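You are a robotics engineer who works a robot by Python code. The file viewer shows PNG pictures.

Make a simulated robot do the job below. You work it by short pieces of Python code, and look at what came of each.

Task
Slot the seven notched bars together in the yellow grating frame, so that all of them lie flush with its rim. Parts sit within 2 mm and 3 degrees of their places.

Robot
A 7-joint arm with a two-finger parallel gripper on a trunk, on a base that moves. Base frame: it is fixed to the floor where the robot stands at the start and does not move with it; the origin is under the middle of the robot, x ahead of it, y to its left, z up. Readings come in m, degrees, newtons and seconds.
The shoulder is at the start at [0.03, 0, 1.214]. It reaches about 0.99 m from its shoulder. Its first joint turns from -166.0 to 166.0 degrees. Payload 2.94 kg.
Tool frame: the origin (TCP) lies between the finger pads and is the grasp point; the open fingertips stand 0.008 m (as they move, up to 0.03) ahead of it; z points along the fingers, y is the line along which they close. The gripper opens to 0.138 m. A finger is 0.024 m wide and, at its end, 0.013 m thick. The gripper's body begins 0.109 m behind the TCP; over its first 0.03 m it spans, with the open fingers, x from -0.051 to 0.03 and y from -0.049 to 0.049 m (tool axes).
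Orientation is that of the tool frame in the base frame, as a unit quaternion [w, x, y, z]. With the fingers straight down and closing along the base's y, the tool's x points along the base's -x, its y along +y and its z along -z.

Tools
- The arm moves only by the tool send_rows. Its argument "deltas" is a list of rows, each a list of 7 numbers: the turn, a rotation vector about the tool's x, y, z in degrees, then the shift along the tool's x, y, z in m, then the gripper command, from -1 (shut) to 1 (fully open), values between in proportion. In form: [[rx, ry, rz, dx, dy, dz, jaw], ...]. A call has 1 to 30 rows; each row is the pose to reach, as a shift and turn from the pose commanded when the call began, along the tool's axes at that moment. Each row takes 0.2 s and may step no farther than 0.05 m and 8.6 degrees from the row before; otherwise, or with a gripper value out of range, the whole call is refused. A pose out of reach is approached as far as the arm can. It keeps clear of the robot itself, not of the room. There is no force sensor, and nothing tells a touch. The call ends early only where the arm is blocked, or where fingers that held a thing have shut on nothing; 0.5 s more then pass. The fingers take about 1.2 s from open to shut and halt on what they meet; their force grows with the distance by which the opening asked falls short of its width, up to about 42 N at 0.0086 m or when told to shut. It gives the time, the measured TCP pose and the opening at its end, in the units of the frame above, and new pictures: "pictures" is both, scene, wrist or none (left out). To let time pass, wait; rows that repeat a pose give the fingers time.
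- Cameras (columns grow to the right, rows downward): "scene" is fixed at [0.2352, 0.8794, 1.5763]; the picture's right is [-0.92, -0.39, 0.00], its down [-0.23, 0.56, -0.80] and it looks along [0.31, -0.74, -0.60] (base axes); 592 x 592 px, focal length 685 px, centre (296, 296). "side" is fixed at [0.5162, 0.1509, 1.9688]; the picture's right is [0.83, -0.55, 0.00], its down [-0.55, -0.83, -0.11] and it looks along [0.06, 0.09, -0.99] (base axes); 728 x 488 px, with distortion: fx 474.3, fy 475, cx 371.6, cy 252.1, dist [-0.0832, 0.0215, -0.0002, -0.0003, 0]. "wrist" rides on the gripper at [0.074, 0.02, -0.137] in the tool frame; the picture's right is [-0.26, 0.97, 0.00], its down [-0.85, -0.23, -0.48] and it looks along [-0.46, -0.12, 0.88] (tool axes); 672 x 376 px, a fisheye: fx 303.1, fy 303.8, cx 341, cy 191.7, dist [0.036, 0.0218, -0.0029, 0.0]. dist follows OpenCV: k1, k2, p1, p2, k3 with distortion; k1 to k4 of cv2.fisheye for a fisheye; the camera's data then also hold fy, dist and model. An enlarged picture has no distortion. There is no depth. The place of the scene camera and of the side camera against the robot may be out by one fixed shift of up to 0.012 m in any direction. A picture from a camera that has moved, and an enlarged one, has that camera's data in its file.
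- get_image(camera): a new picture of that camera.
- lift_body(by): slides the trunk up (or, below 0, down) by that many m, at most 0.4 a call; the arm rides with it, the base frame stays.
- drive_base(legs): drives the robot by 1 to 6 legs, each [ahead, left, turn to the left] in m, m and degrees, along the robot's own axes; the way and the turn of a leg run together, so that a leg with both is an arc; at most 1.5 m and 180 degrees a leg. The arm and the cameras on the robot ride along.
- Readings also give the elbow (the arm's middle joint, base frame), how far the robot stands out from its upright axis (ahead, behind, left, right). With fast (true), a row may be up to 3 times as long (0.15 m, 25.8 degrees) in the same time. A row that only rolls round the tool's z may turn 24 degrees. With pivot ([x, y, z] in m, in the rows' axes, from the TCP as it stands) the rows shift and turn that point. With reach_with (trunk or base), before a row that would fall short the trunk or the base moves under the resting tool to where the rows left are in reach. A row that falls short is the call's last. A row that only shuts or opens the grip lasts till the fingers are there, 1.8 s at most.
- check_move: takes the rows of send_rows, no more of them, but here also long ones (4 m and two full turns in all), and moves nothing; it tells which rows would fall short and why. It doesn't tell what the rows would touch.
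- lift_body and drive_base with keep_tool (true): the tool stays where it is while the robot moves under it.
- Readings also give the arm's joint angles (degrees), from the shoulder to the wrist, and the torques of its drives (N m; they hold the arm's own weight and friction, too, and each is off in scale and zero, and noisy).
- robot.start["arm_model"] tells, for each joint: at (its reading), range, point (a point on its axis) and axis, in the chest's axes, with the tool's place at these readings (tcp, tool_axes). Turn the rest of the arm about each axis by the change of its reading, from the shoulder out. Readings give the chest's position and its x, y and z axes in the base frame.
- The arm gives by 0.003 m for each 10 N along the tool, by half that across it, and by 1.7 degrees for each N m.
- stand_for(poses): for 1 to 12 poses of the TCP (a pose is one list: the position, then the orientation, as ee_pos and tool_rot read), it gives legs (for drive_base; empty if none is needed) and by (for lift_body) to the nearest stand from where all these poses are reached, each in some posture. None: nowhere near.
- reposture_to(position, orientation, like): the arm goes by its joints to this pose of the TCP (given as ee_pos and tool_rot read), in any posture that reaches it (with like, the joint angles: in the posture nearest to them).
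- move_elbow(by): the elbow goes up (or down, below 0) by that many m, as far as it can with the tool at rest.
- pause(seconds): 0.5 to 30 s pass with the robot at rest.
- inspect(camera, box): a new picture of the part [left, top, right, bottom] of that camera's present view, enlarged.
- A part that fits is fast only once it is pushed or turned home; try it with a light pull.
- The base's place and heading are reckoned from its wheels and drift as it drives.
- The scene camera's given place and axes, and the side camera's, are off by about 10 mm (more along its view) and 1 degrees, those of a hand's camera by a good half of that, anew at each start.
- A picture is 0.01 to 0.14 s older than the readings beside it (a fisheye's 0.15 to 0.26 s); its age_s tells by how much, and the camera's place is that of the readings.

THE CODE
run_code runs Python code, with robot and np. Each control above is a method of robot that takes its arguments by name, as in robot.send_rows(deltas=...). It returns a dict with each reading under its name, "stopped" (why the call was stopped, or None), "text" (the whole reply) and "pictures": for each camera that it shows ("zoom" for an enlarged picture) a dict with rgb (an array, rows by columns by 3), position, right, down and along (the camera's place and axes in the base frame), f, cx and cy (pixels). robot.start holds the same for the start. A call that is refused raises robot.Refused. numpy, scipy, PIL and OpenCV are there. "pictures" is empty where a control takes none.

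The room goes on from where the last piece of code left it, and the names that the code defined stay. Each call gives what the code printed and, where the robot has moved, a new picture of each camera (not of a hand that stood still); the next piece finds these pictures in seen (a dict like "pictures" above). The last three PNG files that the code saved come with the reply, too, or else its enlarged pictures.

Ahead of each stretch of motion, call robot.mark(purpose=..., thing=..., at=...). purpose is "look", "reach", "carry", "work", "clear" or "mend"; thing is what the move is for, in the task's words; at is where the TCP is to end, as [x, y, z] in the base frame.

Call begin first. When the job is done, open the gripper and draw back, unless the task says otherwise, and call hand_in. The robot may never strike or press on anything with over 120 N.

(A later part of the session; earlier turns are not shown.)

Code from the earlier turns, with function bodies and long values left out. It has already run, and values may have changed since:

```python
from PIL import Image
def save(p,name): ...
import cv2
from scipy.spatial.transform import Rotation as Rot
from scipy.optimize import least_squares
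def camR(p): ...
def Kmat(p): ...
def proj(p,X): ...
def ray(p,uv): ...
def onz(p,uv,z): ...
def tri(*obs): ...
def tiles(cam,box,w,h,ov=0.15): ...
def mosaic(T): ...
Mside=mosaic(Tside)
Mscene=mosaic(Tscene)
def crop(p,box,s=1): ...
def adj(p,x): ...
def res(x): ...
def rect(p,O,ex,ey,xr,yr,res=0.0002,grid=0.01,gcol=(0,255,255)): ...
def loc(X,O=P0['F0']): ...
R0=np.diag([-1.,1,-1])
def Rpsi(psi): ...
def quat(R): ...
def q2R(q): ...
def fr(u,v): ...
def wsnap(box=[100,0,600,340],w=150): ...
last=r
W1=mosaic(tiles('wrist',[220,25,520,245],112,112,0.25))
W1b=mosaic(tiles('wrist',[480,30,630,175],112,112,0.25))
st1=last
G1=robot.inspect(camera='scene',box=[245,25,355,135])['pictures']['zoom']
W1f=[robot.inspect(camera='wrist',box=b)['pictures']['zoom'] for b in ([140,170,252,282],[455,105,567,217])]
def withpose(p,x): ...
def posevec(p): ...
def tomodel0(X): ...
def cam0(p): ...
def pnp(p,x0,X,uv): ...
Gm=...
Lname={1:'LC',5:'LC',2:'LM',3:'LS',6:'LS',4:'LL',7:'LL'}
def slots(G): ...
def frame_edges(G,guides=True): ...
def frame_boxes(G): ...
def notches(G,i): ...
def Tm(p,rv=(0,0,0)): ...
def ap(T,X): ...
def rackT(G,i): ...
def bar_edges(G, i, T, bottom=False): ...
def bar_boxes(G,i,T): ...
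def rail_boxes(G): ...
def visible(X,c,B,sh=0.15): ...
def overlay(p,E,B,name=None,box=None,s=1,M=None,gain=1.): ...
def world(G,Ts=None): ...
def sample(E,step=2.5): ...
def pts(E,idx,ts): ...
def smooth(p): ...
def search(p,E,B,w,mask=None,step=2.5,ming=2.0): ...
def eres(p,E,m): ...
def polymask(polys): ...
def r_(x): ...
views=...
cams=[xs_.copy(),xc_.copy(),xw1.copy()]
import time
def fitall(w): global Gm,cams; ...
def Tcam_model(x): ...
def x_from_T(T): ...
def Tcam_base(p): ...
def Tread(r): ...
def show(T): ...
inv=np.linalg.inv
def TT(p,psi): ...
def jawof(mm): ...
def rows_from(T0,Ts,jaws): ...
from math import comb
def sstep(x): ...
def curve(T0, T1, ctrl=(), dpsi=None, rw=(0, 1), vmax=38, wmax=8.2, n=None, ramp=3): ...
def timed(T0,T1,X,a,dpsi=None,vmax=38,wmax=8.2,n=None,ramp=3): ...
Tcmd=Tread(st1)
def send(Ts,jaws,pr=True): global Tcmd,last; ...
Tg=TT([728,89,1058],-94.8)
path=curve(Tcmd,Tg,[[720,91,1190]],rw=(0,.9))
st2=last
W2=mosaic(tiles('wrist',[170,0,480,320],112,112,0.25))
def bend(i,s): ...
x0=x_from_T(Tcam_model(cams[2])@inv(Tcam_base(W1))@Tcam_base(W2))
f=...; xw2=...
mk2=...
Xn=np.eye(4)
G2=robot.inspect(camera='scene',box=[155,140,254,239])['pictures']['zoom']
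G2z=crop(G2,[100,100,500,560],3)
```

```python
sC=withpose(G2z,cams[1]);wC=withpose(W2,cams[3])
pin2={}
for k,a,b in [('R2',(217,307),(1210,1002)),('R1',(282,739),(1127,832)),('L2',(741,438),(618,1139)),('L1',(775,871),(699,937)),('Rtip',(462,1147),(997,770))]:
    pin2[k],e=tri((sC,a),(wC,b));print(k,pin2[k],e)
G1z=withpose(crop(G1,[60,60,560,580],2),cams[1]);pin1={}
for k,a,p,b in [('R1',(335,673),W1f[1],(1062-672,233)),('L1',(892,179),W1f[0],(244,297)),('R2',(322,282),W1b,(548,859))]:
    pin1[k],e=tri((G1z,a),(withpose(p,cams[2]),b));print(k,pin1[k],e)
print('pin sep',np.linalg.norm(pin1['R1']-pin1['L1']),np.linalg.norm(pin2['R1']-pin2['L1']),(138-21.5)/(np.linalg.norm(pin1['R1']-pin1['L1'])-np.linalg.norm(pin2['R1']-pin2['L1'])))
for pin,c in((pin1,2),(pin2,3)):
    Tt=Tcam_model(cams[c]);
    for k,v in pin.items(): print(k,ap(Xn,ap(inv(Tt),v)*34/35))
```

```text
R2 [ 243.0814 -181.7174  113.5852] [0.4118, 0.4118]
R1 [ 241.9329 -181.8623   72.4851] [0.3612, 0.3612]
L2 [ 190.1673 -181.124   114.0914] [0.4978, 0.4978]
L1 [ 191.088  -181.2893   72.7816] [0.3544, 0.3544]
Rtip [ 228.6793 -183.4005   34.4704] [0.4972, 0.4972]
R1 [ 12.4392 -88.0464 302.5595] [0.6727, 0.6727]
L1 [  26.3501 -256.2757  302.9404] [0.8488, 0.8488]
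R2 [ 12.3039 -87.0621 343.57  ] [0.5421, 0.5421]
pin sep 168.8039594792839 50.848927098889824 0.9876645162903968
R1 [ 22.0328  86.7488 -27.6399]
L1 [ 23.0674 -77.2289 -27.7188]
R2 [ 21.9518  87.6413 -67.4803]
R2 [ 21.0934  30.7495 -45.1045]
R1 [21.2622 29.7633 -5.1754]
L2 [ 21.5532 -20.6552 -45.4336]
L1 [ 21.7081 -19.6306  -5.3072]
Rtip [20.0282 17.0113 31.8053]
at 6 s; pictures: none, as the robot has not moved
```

```python
k_=34/35
for k in Gm:
    if not k.startswith('ba') and k not in('bh','gh'): Gm[k]*=k_
for c in cams: c[3:]*=k_
Gm['gh']=22.
print({k:round(float(v),2) for k,v in Gm.items()})
pin1={k:v*k_ for k,v in pin1.items()};pin2={k:v*k_ for k,v in pin2.items()}
YAW=-4.7
def Mpsi(p,psi): return TT(p,psi)   # tool pose in the model frame
m2=(pin2['R1']+pin2['L1'])/2
Tt2=Mpsi([m2[0],m2[1]-13.5,pin2['Rtip'][2]+29.5],-94.8-YAW)
Xh=inv(Tt2)@Tcam_model(cams[3]);print('hand-eye',show(Xh),'nominal',show(Xn))
def pr(T):
    D=T[:3,:3]@R0.T;yaw=np.degrees(np.arctan2(D[1,0]-D[0,1],D[0,0]+D[1,1]));t=Rot.from_matrix(D@Rot.from_euler('z',-yaw,degrees=True).as_matrix()).as_rotvec(degrees=True)
    return np.r_[T[:3,3],t[:2],yaw].round(2)
Tt1=Tcam_model(cams[2])@inv(Xh);print('tool1',pr(Tt1),'pins',(pin1['R1']+pin1['L1'])/2,'tool2',pr(Tt2))
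print('M->B',show(Tread(st1)@inv(Tt1)),show(Tcmd@inv(Tt2)),show(Tread(st2)@inv(Tt2)))
# rail height check
T=rackT(Gm,1)
im=rect(withpose(Mscene,cams[1]),ap(T,[0,50,0]),np.array([-1.,0,0]),np.array([0,0,-1.]),(-20,20),(-5,40),0.05)
im=np.clip(im*1.8,0,255).astype(np.uint8)
for z in(0,17,22,30): cv2.line(im,(0,int((z+5)/.05)),(799,int((z+5)/.05)),(255,0,0),1)
im2=rect(withpose(Mscene,cams[1]),np.array([Gm['u1'],Gm['t']+Gm['gd'],0]),np.array([-1.,0,0]),np.array([0,0,-1.]),(-20,20),(-5,40),0.05)
for z in(0,5,10,30): cv2.line(im2,(0,int((z+5)/.05)),(799,int((z+5)/.05)),(255,0,0),1)
Image.fromarray(np.hstack([im,im2])).save('a.png')
```

```text
{'U1': 134.88, 'U2': 189.87, 'V1': 110.02, 'V2': 285.0, 't': 4.9, 'H': 30.0, 'lw': 20.04, 'u1': 40.03, 'u2': 85.01, 'u3': 150.01, 'v1': 40.03, 'v2': 85.03, 'v3': 170.02, 'v4': 240.01, 'gap': 5.71, 'gw': 5.08, 'gd': 8.05, 'gh': 22.0, 'zb': -0.04, 'bt': 4.94, 'bh': 30.0, 'nw': 5.91, 'bu1': 12.92, 'bv1': -190.03, 'ba1': -0.04, 'bu2': 46.92, 'bv2': -189.97, 'ba2': -0.02, 'bu3': 80.91, 'bv3': -189.95, 'ba3': 0.0, 'bu4': 114.93, 'bv4': -189.99, 'ba4': -0.02, 'bu5': 148.92, 'bv5': -189.98, 'ba5': -0.03, 'bu6': 182.91, 'bv6': -190.09, 'ba6': -0.02, 'bu7': 216.92, 'bv7': -190.03, 'ba7': -0.03, 'LL': 273.84, 'LM': 163.76, 'LC': 178.75, 'LS': 123.85}
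hand-eye [  66.84   15.56 -139.17  -20.19  -26.49  102.7 ] nominal [  73.8    20.2  -137.3   -19.92  -26.    102.77]
tool1 [  33.36 -165.64  264.03    0.06    0.27    5.12] pins [  18.8405 -167.2422  294.1   ] tool2 [ 210.32 -189.89   62.99    0.      0.    -90.1 ]
M->B [534.29 292.1  993.85  -0.07  -0.27  -4.89] [533.94 295.48 995.01   0.     0.    -4.7 ] [532.38 297.86 992.56  -0.24   0.08  -4.68]
at 6 s; pictures: a.png
```

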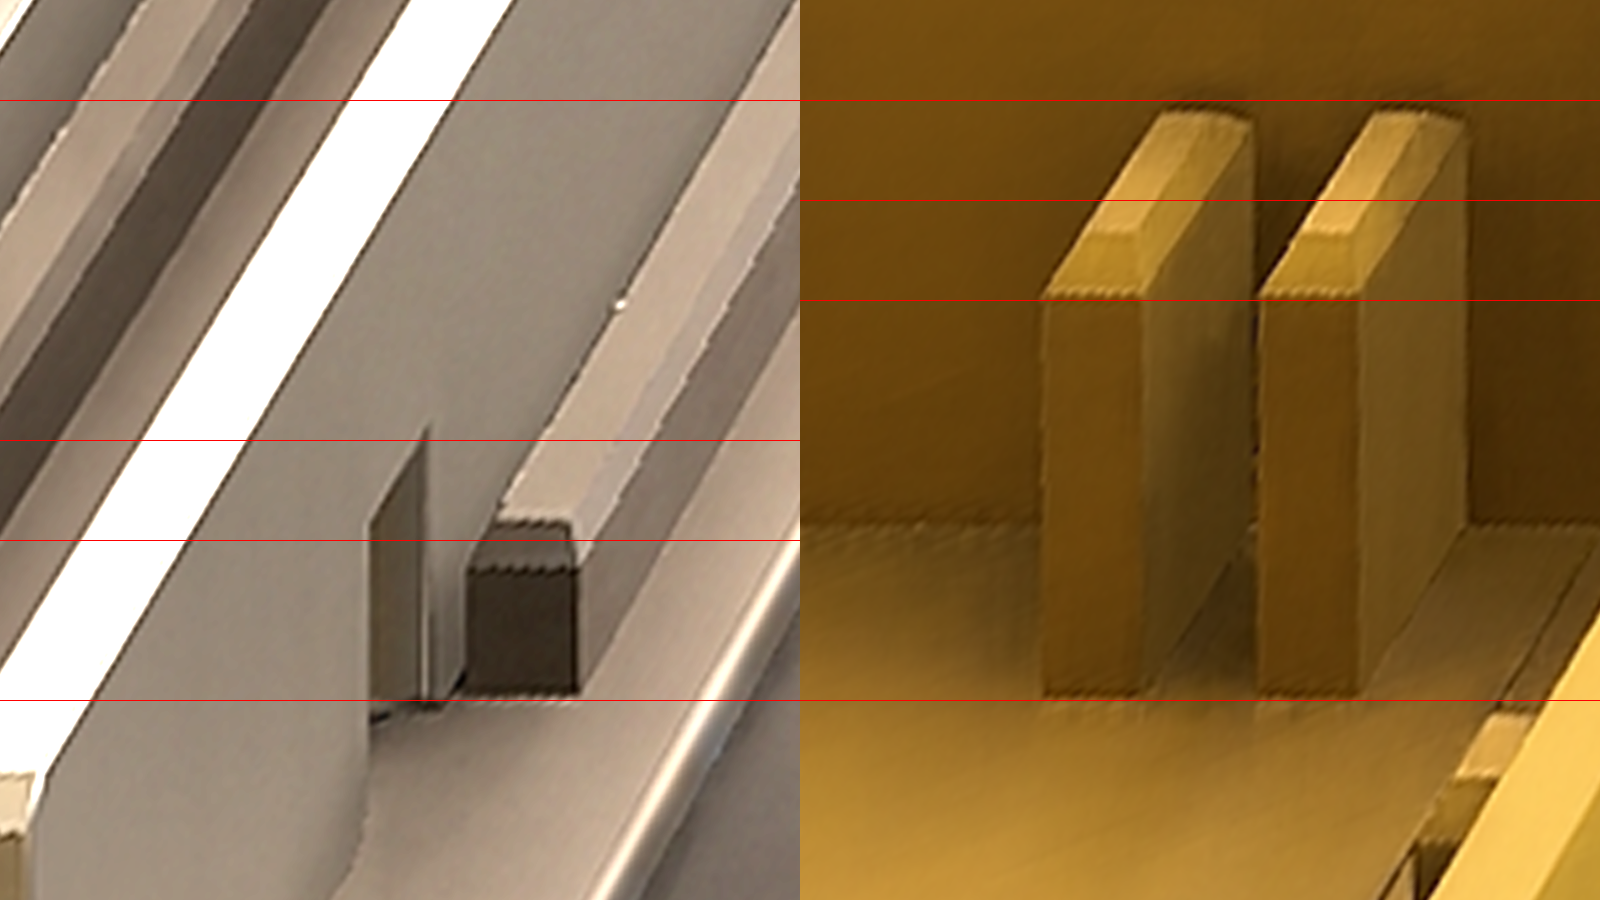

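```python
Gfit=dict(Gm)
Gm.update(U1=135,U2=190,V1=110,V2=285,t=5,H=30,lw=20,u1=40,u2=85,u3=150,v1=40,v2=85,v3=170,v4=240,gap=5.8,gw=5,gd=8,zb=0,bt=5,nw=5.85,LL=274,LM=164,LC=179,LS=124)
for i in range(1,8): Gm['bu%d'%i]=12.95+34*(i-1);Gm['bv%d'%i]=-190;Gm['ba%d'%i]=0
free=[];fitall(2.5);fitall(2.5);print(np.array(cams))
Xh=inv(Mpsi(Tt2[:3,3],-90.4))@Tcam_model(cams[3]);Tt2=Tcam_model(cams[3])@inv(Xh)
def Rz(a): return Rot.from_euler('z',a,degrees=True).as_matrix()
def rel(Tmeas,Tgoal,Tc=None):
    Tc=Tcmd if Tc is None else Tc
    T=np.eye(4);T[:3,3]=Tc[:3,3]+Rz(YAW)@(Tgoal[:3,3]-Tmeas[:3,3]);T[:3,:3]=Tc[:3,:3]@Tmeas[:3,:3].T@Tgoal[:3,:3];return T
LOG=[('pre7',Tcmd.copy(),Tread(st2),Tt2.copy())]
Tg=rel(Tt2,Mpsi([Gm['bu7'],-190,13.0],-90));print(pr(Tg))
path=curve(Tcmd,Tg,[Tg[:3,3]+[0,0,35]],rw=(0,.6),vmax=14,ramp=2);print(len(path))
robot.mark(purpose='reach',thing='long notched bar',at=list(Tg[:3,3]/1000))
send(path+[Tg],[jawof(22)]*len(path)+[-1])
W3=mosaic(tiles('wrist',[170,0,480,320],112,112,0.25)); save(W3,'a.png');st3=last
G3=robot.inspect(camera='scene',box=[150,180,260,290])['pictures']['zoom'];save(crop(G3,[0,0,592,592],2),'b.png')
```

```text
2.5 5902 0.18146272895405519
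2.5 5903 0.2471944225271925
[[   2.9407   -0.7514    0.0425   -6.715  -139.5048  954.1234]
 [   0.6199   -2.5574    1.2633 -335.6471  550.8806  574.4663]
 [  -2.0881   -1.7488   -0.4453  -33.9061 -156.068   403.6189]
 [  -2.6159    0.3515    0.089   225.6971 -122.7249  202.354 ]]
[ 734.59   88.35 1008.01   -0.      0.    -94.4 ]
5
time: 8.4
ee_pos: [0.7321, 0.0908, 1.0087]
tool_rot: [0.001, 0.734, 0.679, -0.001]
width: 0.0048
joint angles: [6.5, 51.2, -14.9, 68.2, 12.9, 62.1, 72.6]
joint torques: [0.0, -21.86, -1.7, -8.15, -0.12, -0.01, 0.11]
elbow: [0.4296, 0.2044, 1.4127]
joints allow a turn about the tool's z of: [120.0, -280.0]
trunk travel left (down, up): [-0.434, 0.019]
robot x, y, heading: [0.1008, 0.2463, 0.3]
stands out: [0.682, 0.283, 0.283, 0.283]
chest position: [0.1005, 0.2485, 1.2137]
chest axes: [[1.0, 0.0035, 0.0], [-0.0035, 1.0, 0.0], [0.0, 0.0, 1.0]]
read-cmd [-2.49  2.45  0.69] [-0.16  0.01 -0.06]
at 8 s; pictures: scene, wrist, side, a.png, b.png
```

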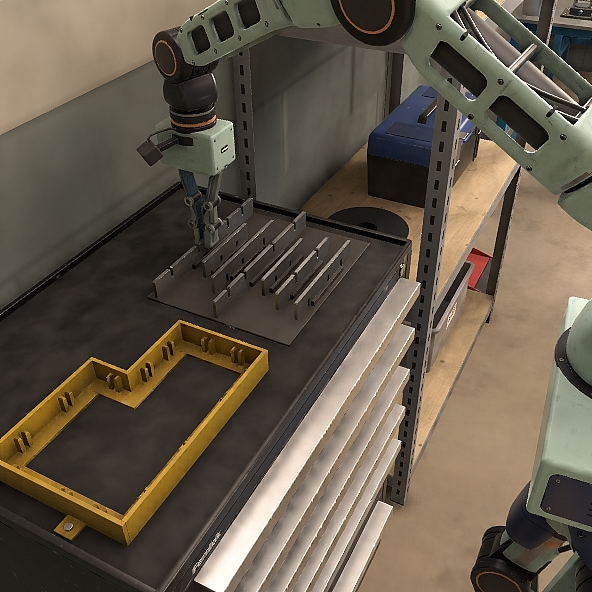

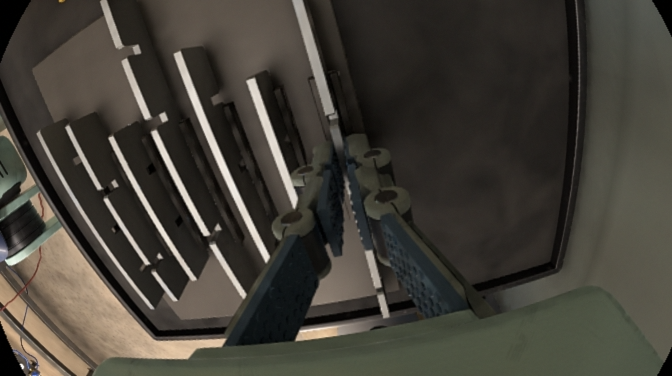

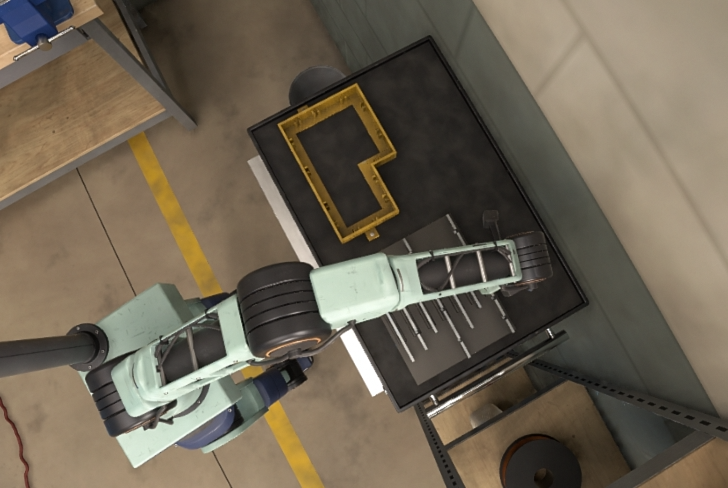

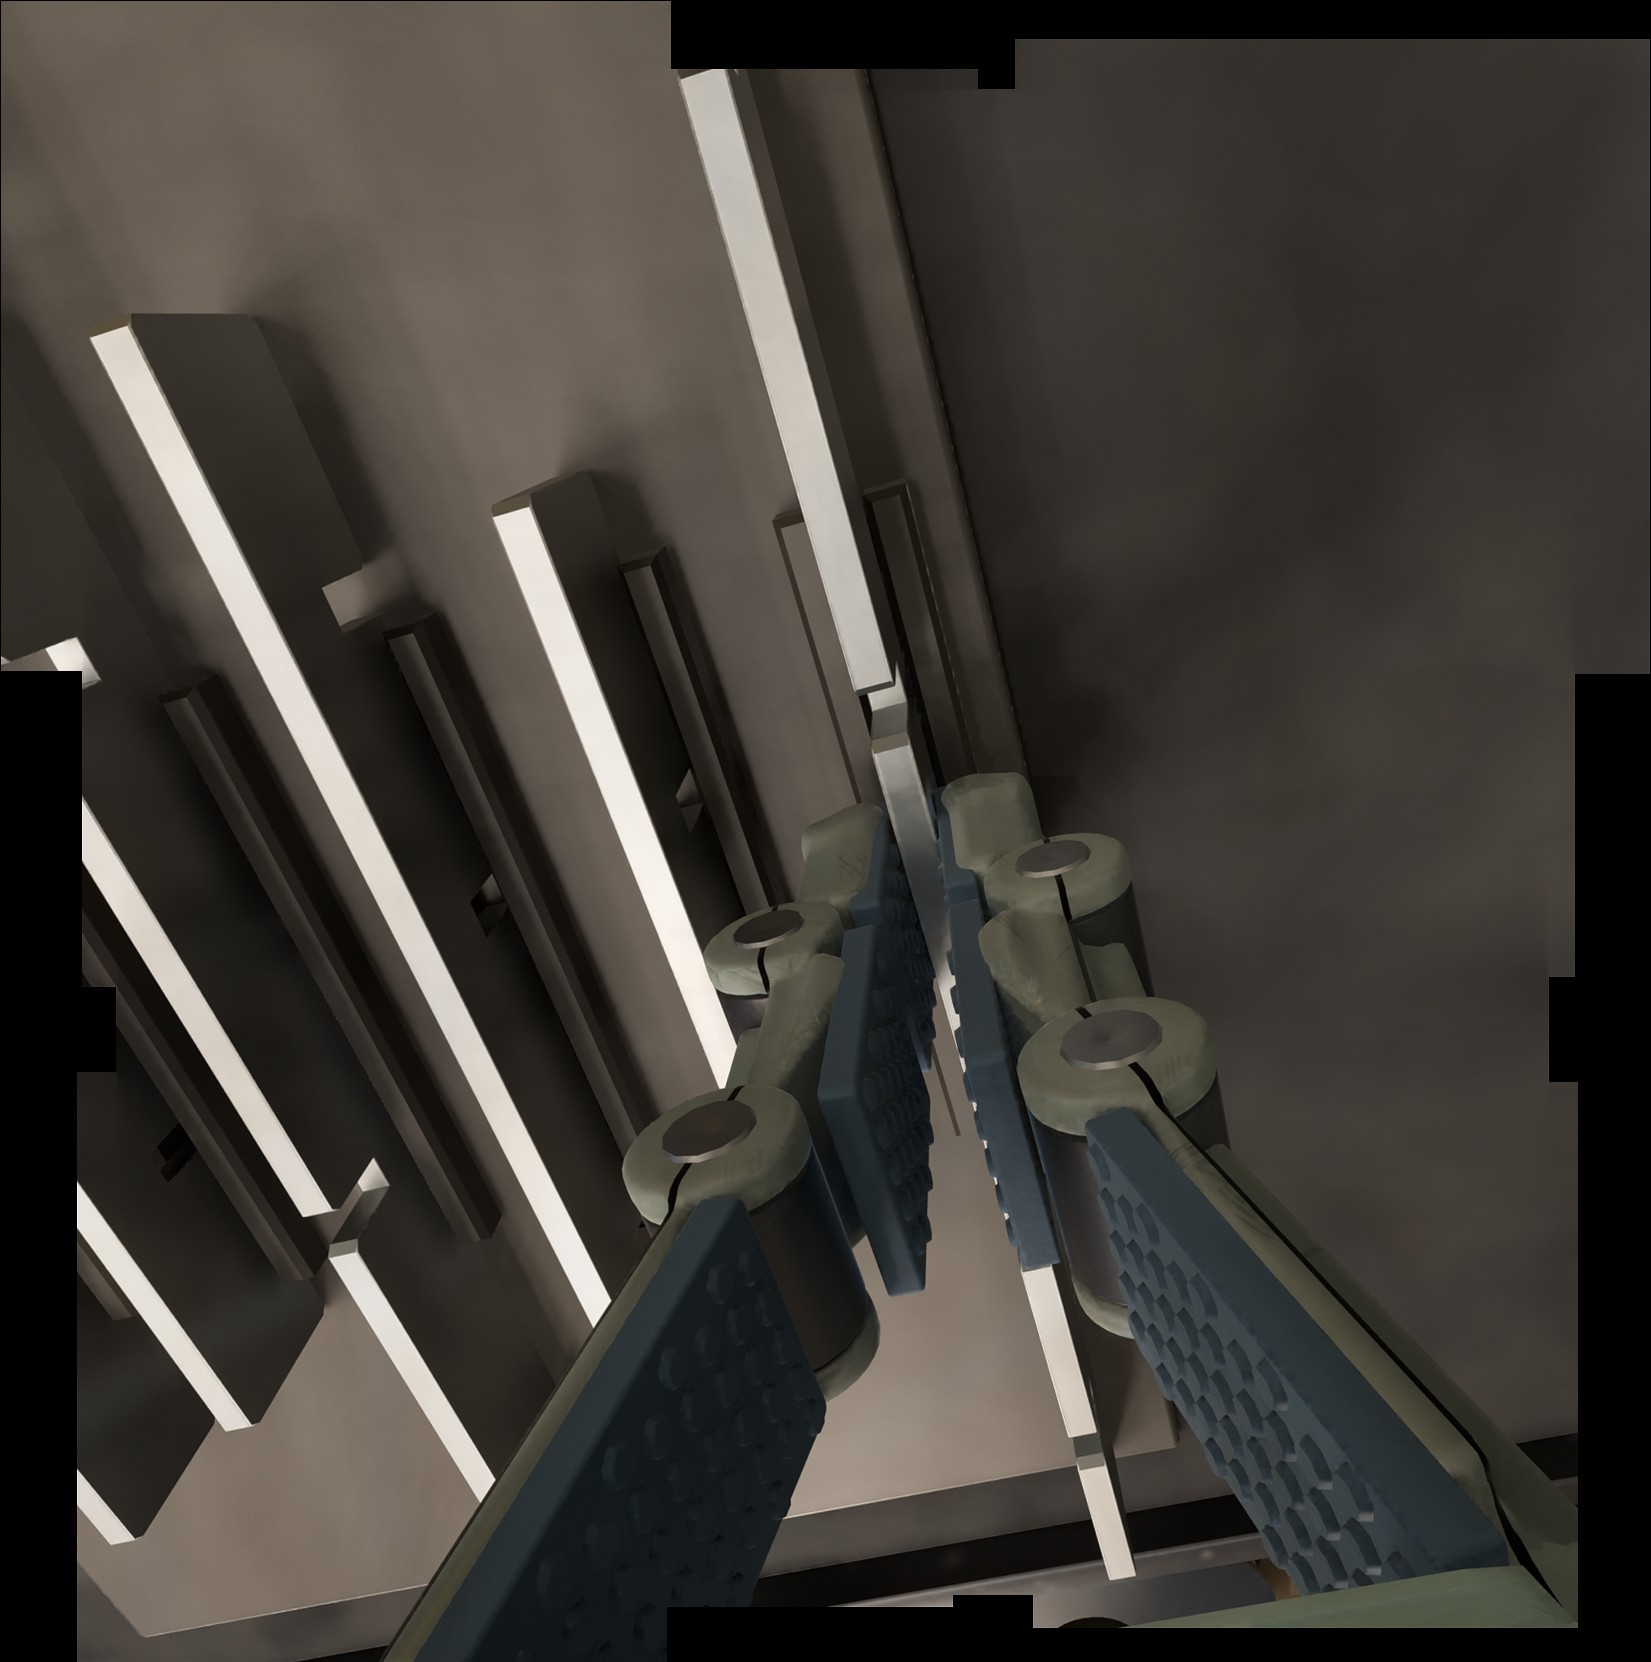

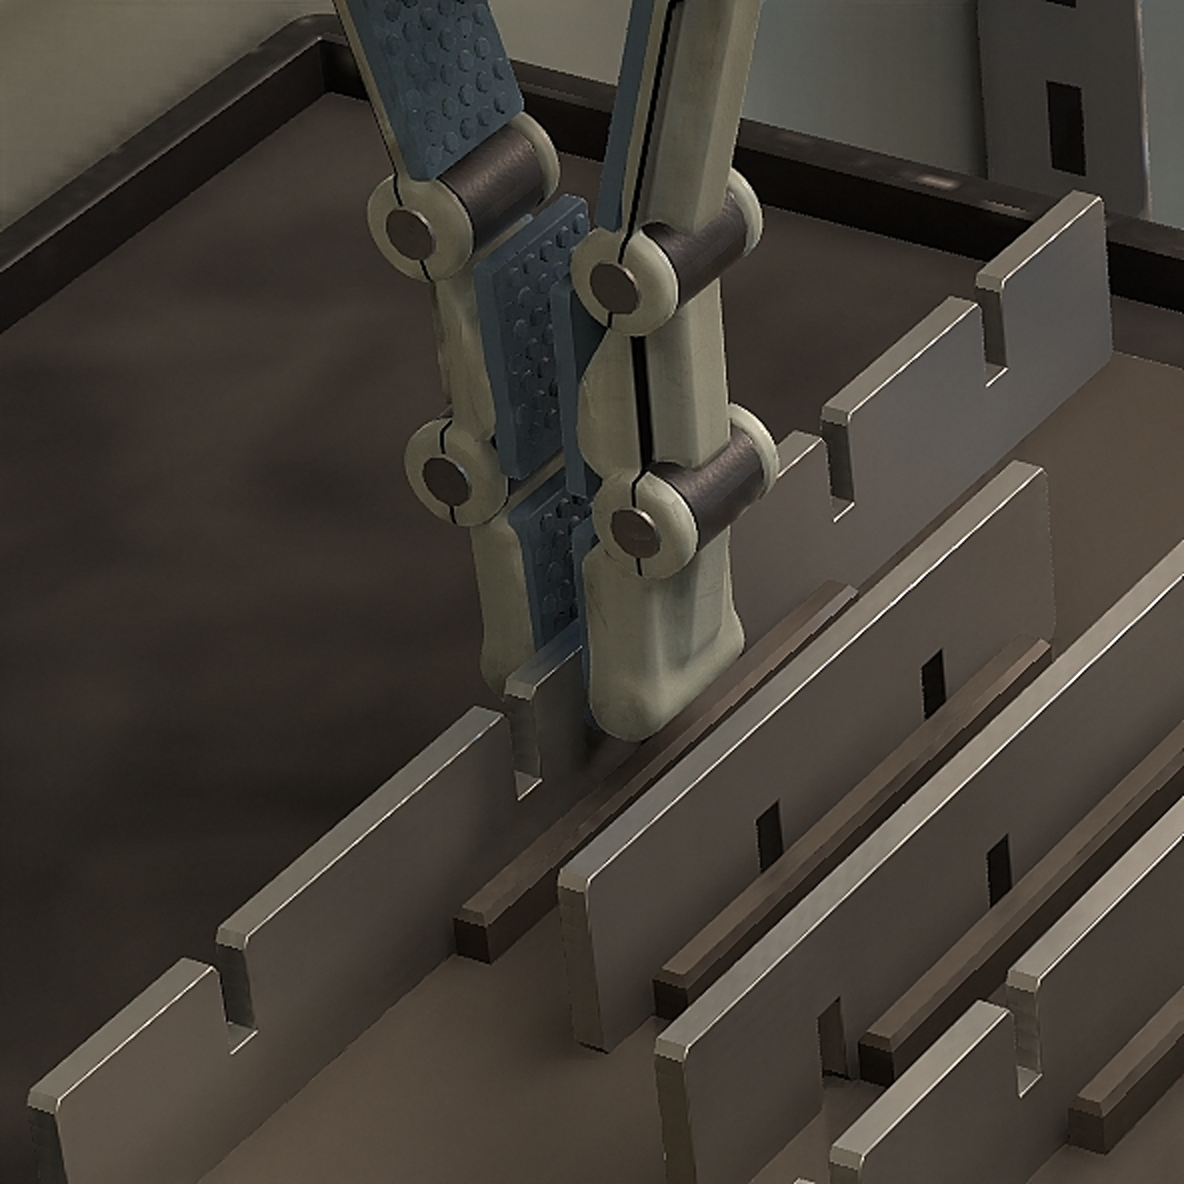

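```python
def grip_boxes(Tt,w,fixed):
    h=w/2+.2;B=[]
    for s in(-1,1):
        for (y0,y1,z0,z1,x) in((h,h+14,-5,30,13.5),(h,h+26,-57,6,15.5),(h+4,h+28,-75,-50,15),(h+12,52,-109,-75,15)):
            B.append((Tt,(-x,min(s*y0,s*y1),z0),(x,max(s*y0,s*y1),z1)))
    B.append((Tt,(-53,-52,-200),(31,52,-106)))
    if fixed:
        B+=[(Tt,(30,-25,-190),(100,55,-120)),(Tt,(-50,-50,-330),(50,50,-190))]
        Tmb=Tread(last)@inv(Tt);el=ap(inv(Tmb),np.array(last['elbow'])*1000);sh=ap(inv(Tmb),np.array(last['chest position'])*1000+[30,0,0]);wr=ap(Tt,[0,0,-272])
        for a,b in((wr,el),(el,sh)):
            d=b-a;l=np.linalg.norm(d);d/=l;e=np.cross(d,[0,0,1]);e/=np.linalg.norm(e);T=np.eye(4);T[:3,:3]=np.c_[d,e,np.cross(d,e)];T[:3,3]=a;B.append((T,(-30,-52,-60),(l+50,52,60)))
    return B
STATE={i:rackT(Gm,i) for i in range(1,8)}
def snap(area):
    P={'wrist':mosaic(sorted(tiles('wrist',[70,0,610,335],130,130,0.22),key=lambda t:abs(t['f']-1150)))}
    if area=='rack':
        P['scene']=mosaic(tiles('scene',[140,170,375,345],99,99));P['side']=mosaic(tiles('side',[350,205,530,390],122,82))
    else:
        P['scene']=mosaic(tiles('scene',[0,285,280,555],99,99));P['side']=mosaic(tiles('side',[268,70,410,250],122,82))
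    return P
def dT(T,x): # small move in model axes about T's origin
    U=T.copy();U[:3,3]+=x[:3];U[:3,:3]=Rot.from_rotvec(np.radians(x[3:6])).as_matrix()@T[:3,:3];return U
def prb(T): 
    return pr(T@np.diag([-1.,1,-1,1]))
def posed(P,Tt): return {k:withpose(p,{'side':cams[0],'scene':cams[1]}[k] if k!='wrist' else x_from_T(Tt@Xh)) for k,p in P.items()}
def fit_tool(P,Tt,held=None,Tb=None,width=5,ws=(25,14,8,5,3,2.5)):
    E,B=world(Gm,{i:T for i,T in STATE.items() if i!=held})
    if held: B=B+bar_boxes(Gm,held,Tb)
    for w in ws:
        Ew=E if w<10 else [e for e in E if e[3][0] in 'rl' or e[3].endswith('top') or e[3].endswith('end')]
        m=search(posed(P,Tt)['wrist'],Ew,B+grip_boxes(Tt,width,False),w,ming=1.5 if w<10 else 3)
        s=least_squares(lambda x:np.r_[eres(withpose(P['wrist'],x_from_T(dT(Tt,x)@Xh)),Ew,m),x*[.1,.1,.1,1,1,1]*(w if w>6 else .3)],np.zeros(6),loss='cauchy',f_scale=max(.7,w/4));Tt=dT(Tt,s.x)
    print('tool',pr(Tt),'n',len(s.fun),'med',np.median(abs(s.fun)).round(2));return Tt
def fit_bar(P,Tt,i,Tb,width=5,ws=(8,5,3,2.5),use=('wrist','scene','side'),quiet=False):
    _,B=world(Gm,{j:T for j,T in STATE.items() if j!=i});Q={k:p for k,p in posed(P,Tt).items() if k in use}
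    for w in ws:
        E=bar_edges(Gm,i,Tb,True)
        M={k:search(p,E,B+bar_boxes(Gm,i,Tb)+grip_boxes(Tt,width,k!='wrist'),w*(.7 if k=='side' else 1),step=1.5,ming=1.5) for k,p in Q.items()}
        def f(x):
            E=bar_edges(Gm,i,dT(Tb,x),True);return np.concatenate([eres(Q[k],E,M[k]) for k in Q]+[x*.3])
        s=least_squares(f,np.zeros(6),loss='cauchy',f_scale=max(.7,w/4));Tb=dT(Tb,s.x)
    print('bar',i,prb(Tb),'n',{k:len(m[0]) for k,m in M.items()},'med',np.median(abs(s.fun)).round(2),'sd',(np.sqrt(np.diag(inv(s.jac.T@s.jac)))).round(2));return Tb
def show_all(P,Tt,held=None,Tb=None,width=5,which=('wrist','scene','side')):
    S=dict(STATE)
    if held:S[held]=Tb
    E,B=world(Gm,S)
    if held:E+=bar_edges(Gm,held,Tb,True)
    for k,p in posed(P,Tt).items():
        if k in which:
            h,w=p['rgb'].shape[:2];overlay(p,E,B+grip_boxes(Tt,width,k!='wrist'),k+'.png',s=min(1.3,1500/max(h,w)),gain=1.25)
t0=time.time();P=snap('rack');print(time.time()-t0,P['wrist']['rgb'].shape)
Tt=fit_tool(P,Mpsi([Gm['bu7'],-190,13.0],-90),7,STATE[7]);Tb=fit_bar(P,Tt,7,STATE[7]);print('in hand',show(inv(Tt)@Tb));show_all(P,Tt,7,Tb,which=['wrist'])
LOG.append(('g7',Tcmd.copy(),Tread(last),Tt.copy()))
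```

```text
49.06760120391846 (1956, 3005, 3)
tool [ 217.79 -189.08   14.66    0.09   -0.11  -89.84] n 619 med 0.25
bar 7 [ 217.27 -190.2    -0.16   -0.03   -0.17   -0.03] n {'wrist': 94, 'scene': 325, 'side': 103} med 0.28 sd [0.02 0.08 0.05 0.03 0.18 0.02]
in hand [ -1.14  -0.55  14.81 126.98 127.4    0.06]
at 8 s; pictures: wrist.png
```

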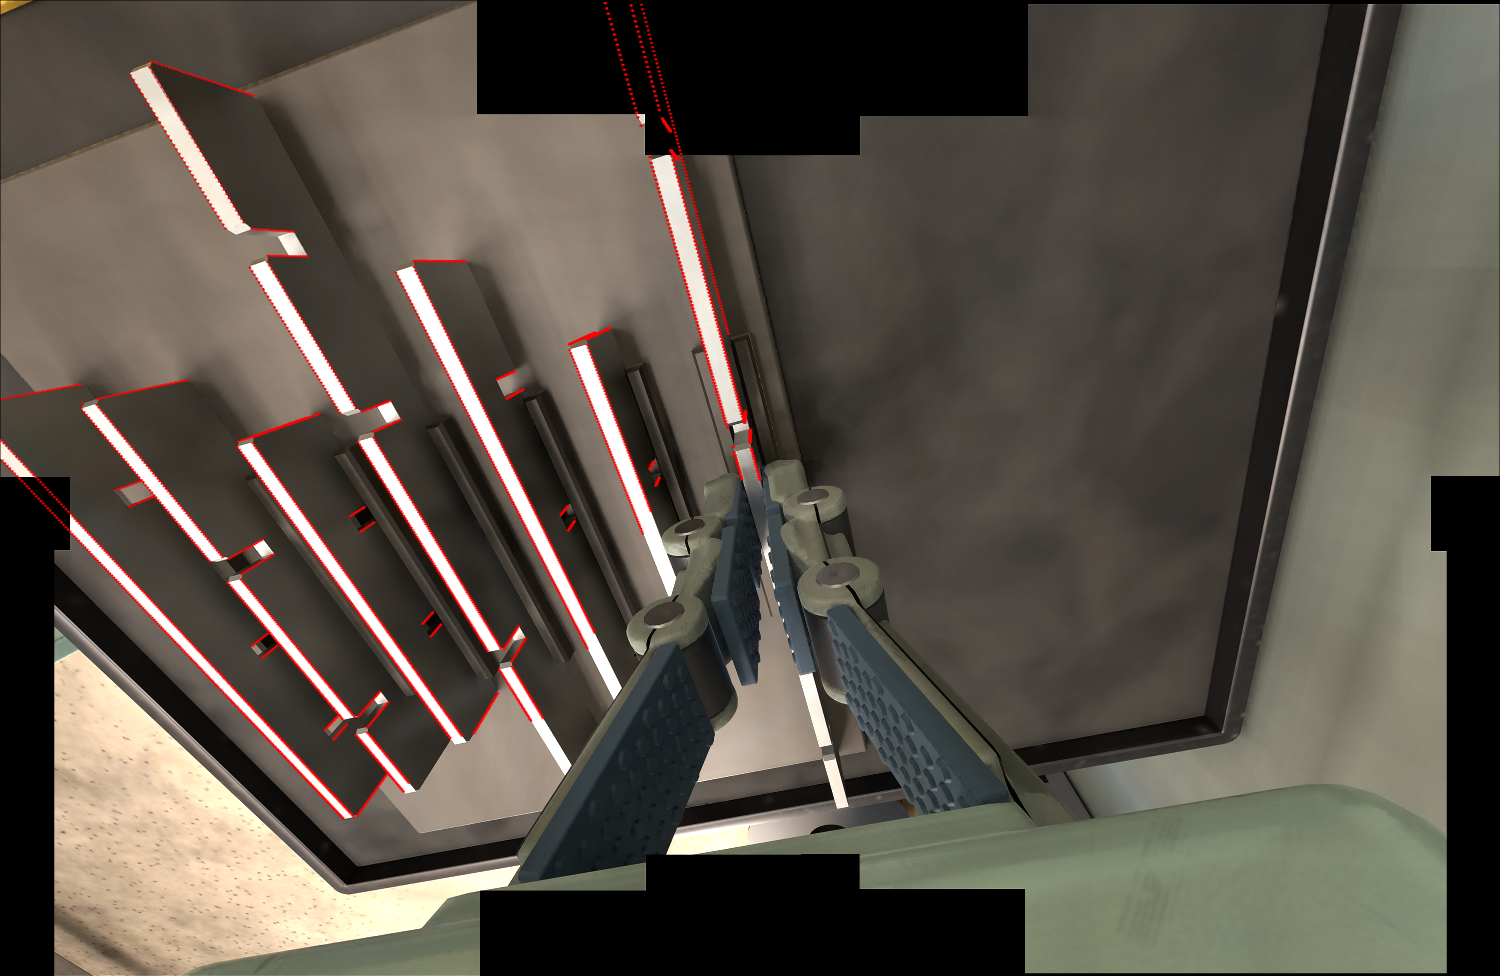

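```python
def transfer(T0,T1,ztop,up,down,dpsi=None,zrot=None,vmax=36):
    a,d=T0[:3,3],T1[:3,3];b=np.r_[a[:2],ztop];c=np.r_[d[:2],ztop];l=np.linalg.norm(c-b);e=(c-b)/l;r=min(130,l/2)
    t=np.linspace(0,1,150)[:,None];qb=lambda p,q,s:(1-t)**2*p+2*t*(1-t)*q+t*t*s;ln=lambda p,q:p+(q-p)*t
    a1=a+[0,0,up];d1=d+[0,0,down]
    X=np.vstack([ln(a,a1),qb(a1,b,b+e*r),ln(b+e*r,c-e*r),qb(c-e*r,c,d1),ln(d1,d)])
    s=np.r_[0,np.cumsum(np.linalg.norm(np.diff(X,axis=0),axis=1))]
    k=np.where(X[:,2]>=(zrot or ztop-20))[0];u=np.clip((s-s[k[0]])/(s[k[-1]]-s[k[0]]),0,1)
    v=np.minimum(vmax,12+0.3*np.minimum(s,s[-1]-s))
    return timed(T0,T1,X,u,dpsi,v,8.3,ramp=2)
GOAL={7:Tm((85,142.5,0)),4:Tm((40,142.5,0),(0,0,180)),2:Tm((150,197.5,0),(0,0,180))}
Hb=inv(Tt)@Tb
Ttg=Tm((0,0,36))@GOAL[7]@inv(Hb);Tg=rel(Tt,Ttg);print(pr(Tg))
path=transfer(Tcmd,Tg,Tcmd[2,3]+72,24,3);print(len(path))
ck=robot.check_move(deltas=rows_from(Tcmd,path,-1))['text'];print(ck)
if 'every row' in ck:
    robot.mark(purpose='carry',thing='long notched bar',at=list((Tg[:3,3]-[0,0,36])/1000))
    send(path,-1)
```

```text
[ 630.07  430.75 1044.17    0.04    0.17  -94.37]
16
every row is in reach
time: 12.2
ee_pos: [0.6304, 0.4318, 1.0422]
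tool_rot: [-0.002, 0.734, 0.679, 0.001]
width: 0.0048
joint angles: [-29.5, 34.6, -13.3, 92.2, 9.4, 54.4, 107.7]
joint torques: [0.22, -19.67, -1.27, -8.21, -0.06, -0.02, 0.05]
elbow: [0.3359, 0.3546, 1.4934]
joints allow a turn about the tool's z of: [100.0, -330.0]
trunk travel left (down, up): [-0.434, 0.019]
robot x, y, heading: [0.1008, 0.2463, 0.3]
stands out: [0.58, 0.283, 0.283, 0.283]
chest position: [0.1007, 0.2486, 1.2137]
chest axes: [[1.0, 0.0035, -0.0003], [-0.0035, 1.0, -0.0001], [0.0003, 0.0001, 1.0]]
read-cmd [ 0.33  1.05 -1.97] [ 0.2  -0.1  -0.08]
at 12 s; pictures: scene, wrist, side
```

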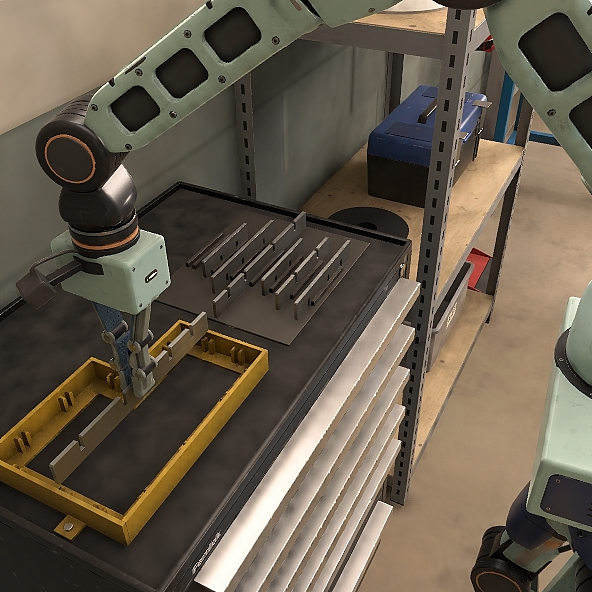

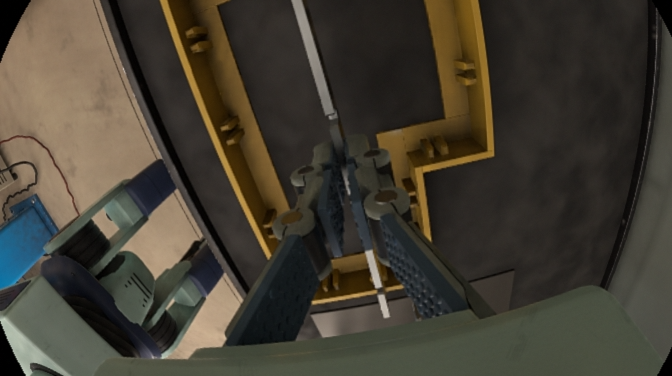

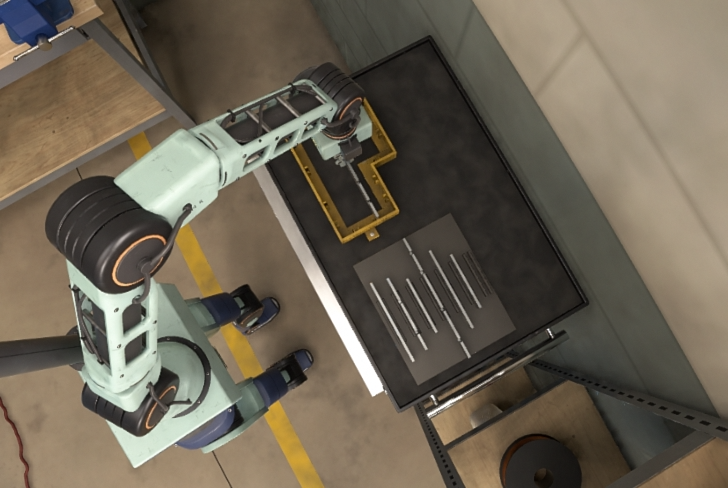

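```python
def measure(area,Tt0,i=None,width=5,which=('wrist','scene','side'),tag=''):
    global P,Tt,Tb,Hb
    P=snap(area)
    Tt=fit_tool(P,Tt0,i,Tt0@Hb if i else None,width)
    if i:
        Tb=fit_bar(P,Tt,i,Tt@Hb,width);print('pred from hand',prb(Tt@Hb))
    show_all(P,Tt,i,Tb,width,which);LOG.append((tag,Tcmd.copy(),Tread(last),Tt.copy(),Tcam_base(P['wrist'])@inv(Xn)))
    print('expected',pr(Tt0))
measure('frame',Ttg,7,tag='h7')
```

```text
tool [ 87.5  143.06  48.95   0.36   0.15 -89.86] n 396 med 0.44
bar 7 [ 86.89 142.08  34.78   0.21  -0.06   0.1 ] n {'wrist': 100, 'scene': 354, 'side': 133} med 0.26 sd [0.02 0.04 0.03 0.02 0.11 0.01]
pred from hand [ 86.91 142.01  34.13   0.25   0.09  -0.05]
expected [ 85.57 143.61  50.81   0.11   0.06 -89.81]
at 12 s; pictures: wrist.png, scene.png, side.png
```

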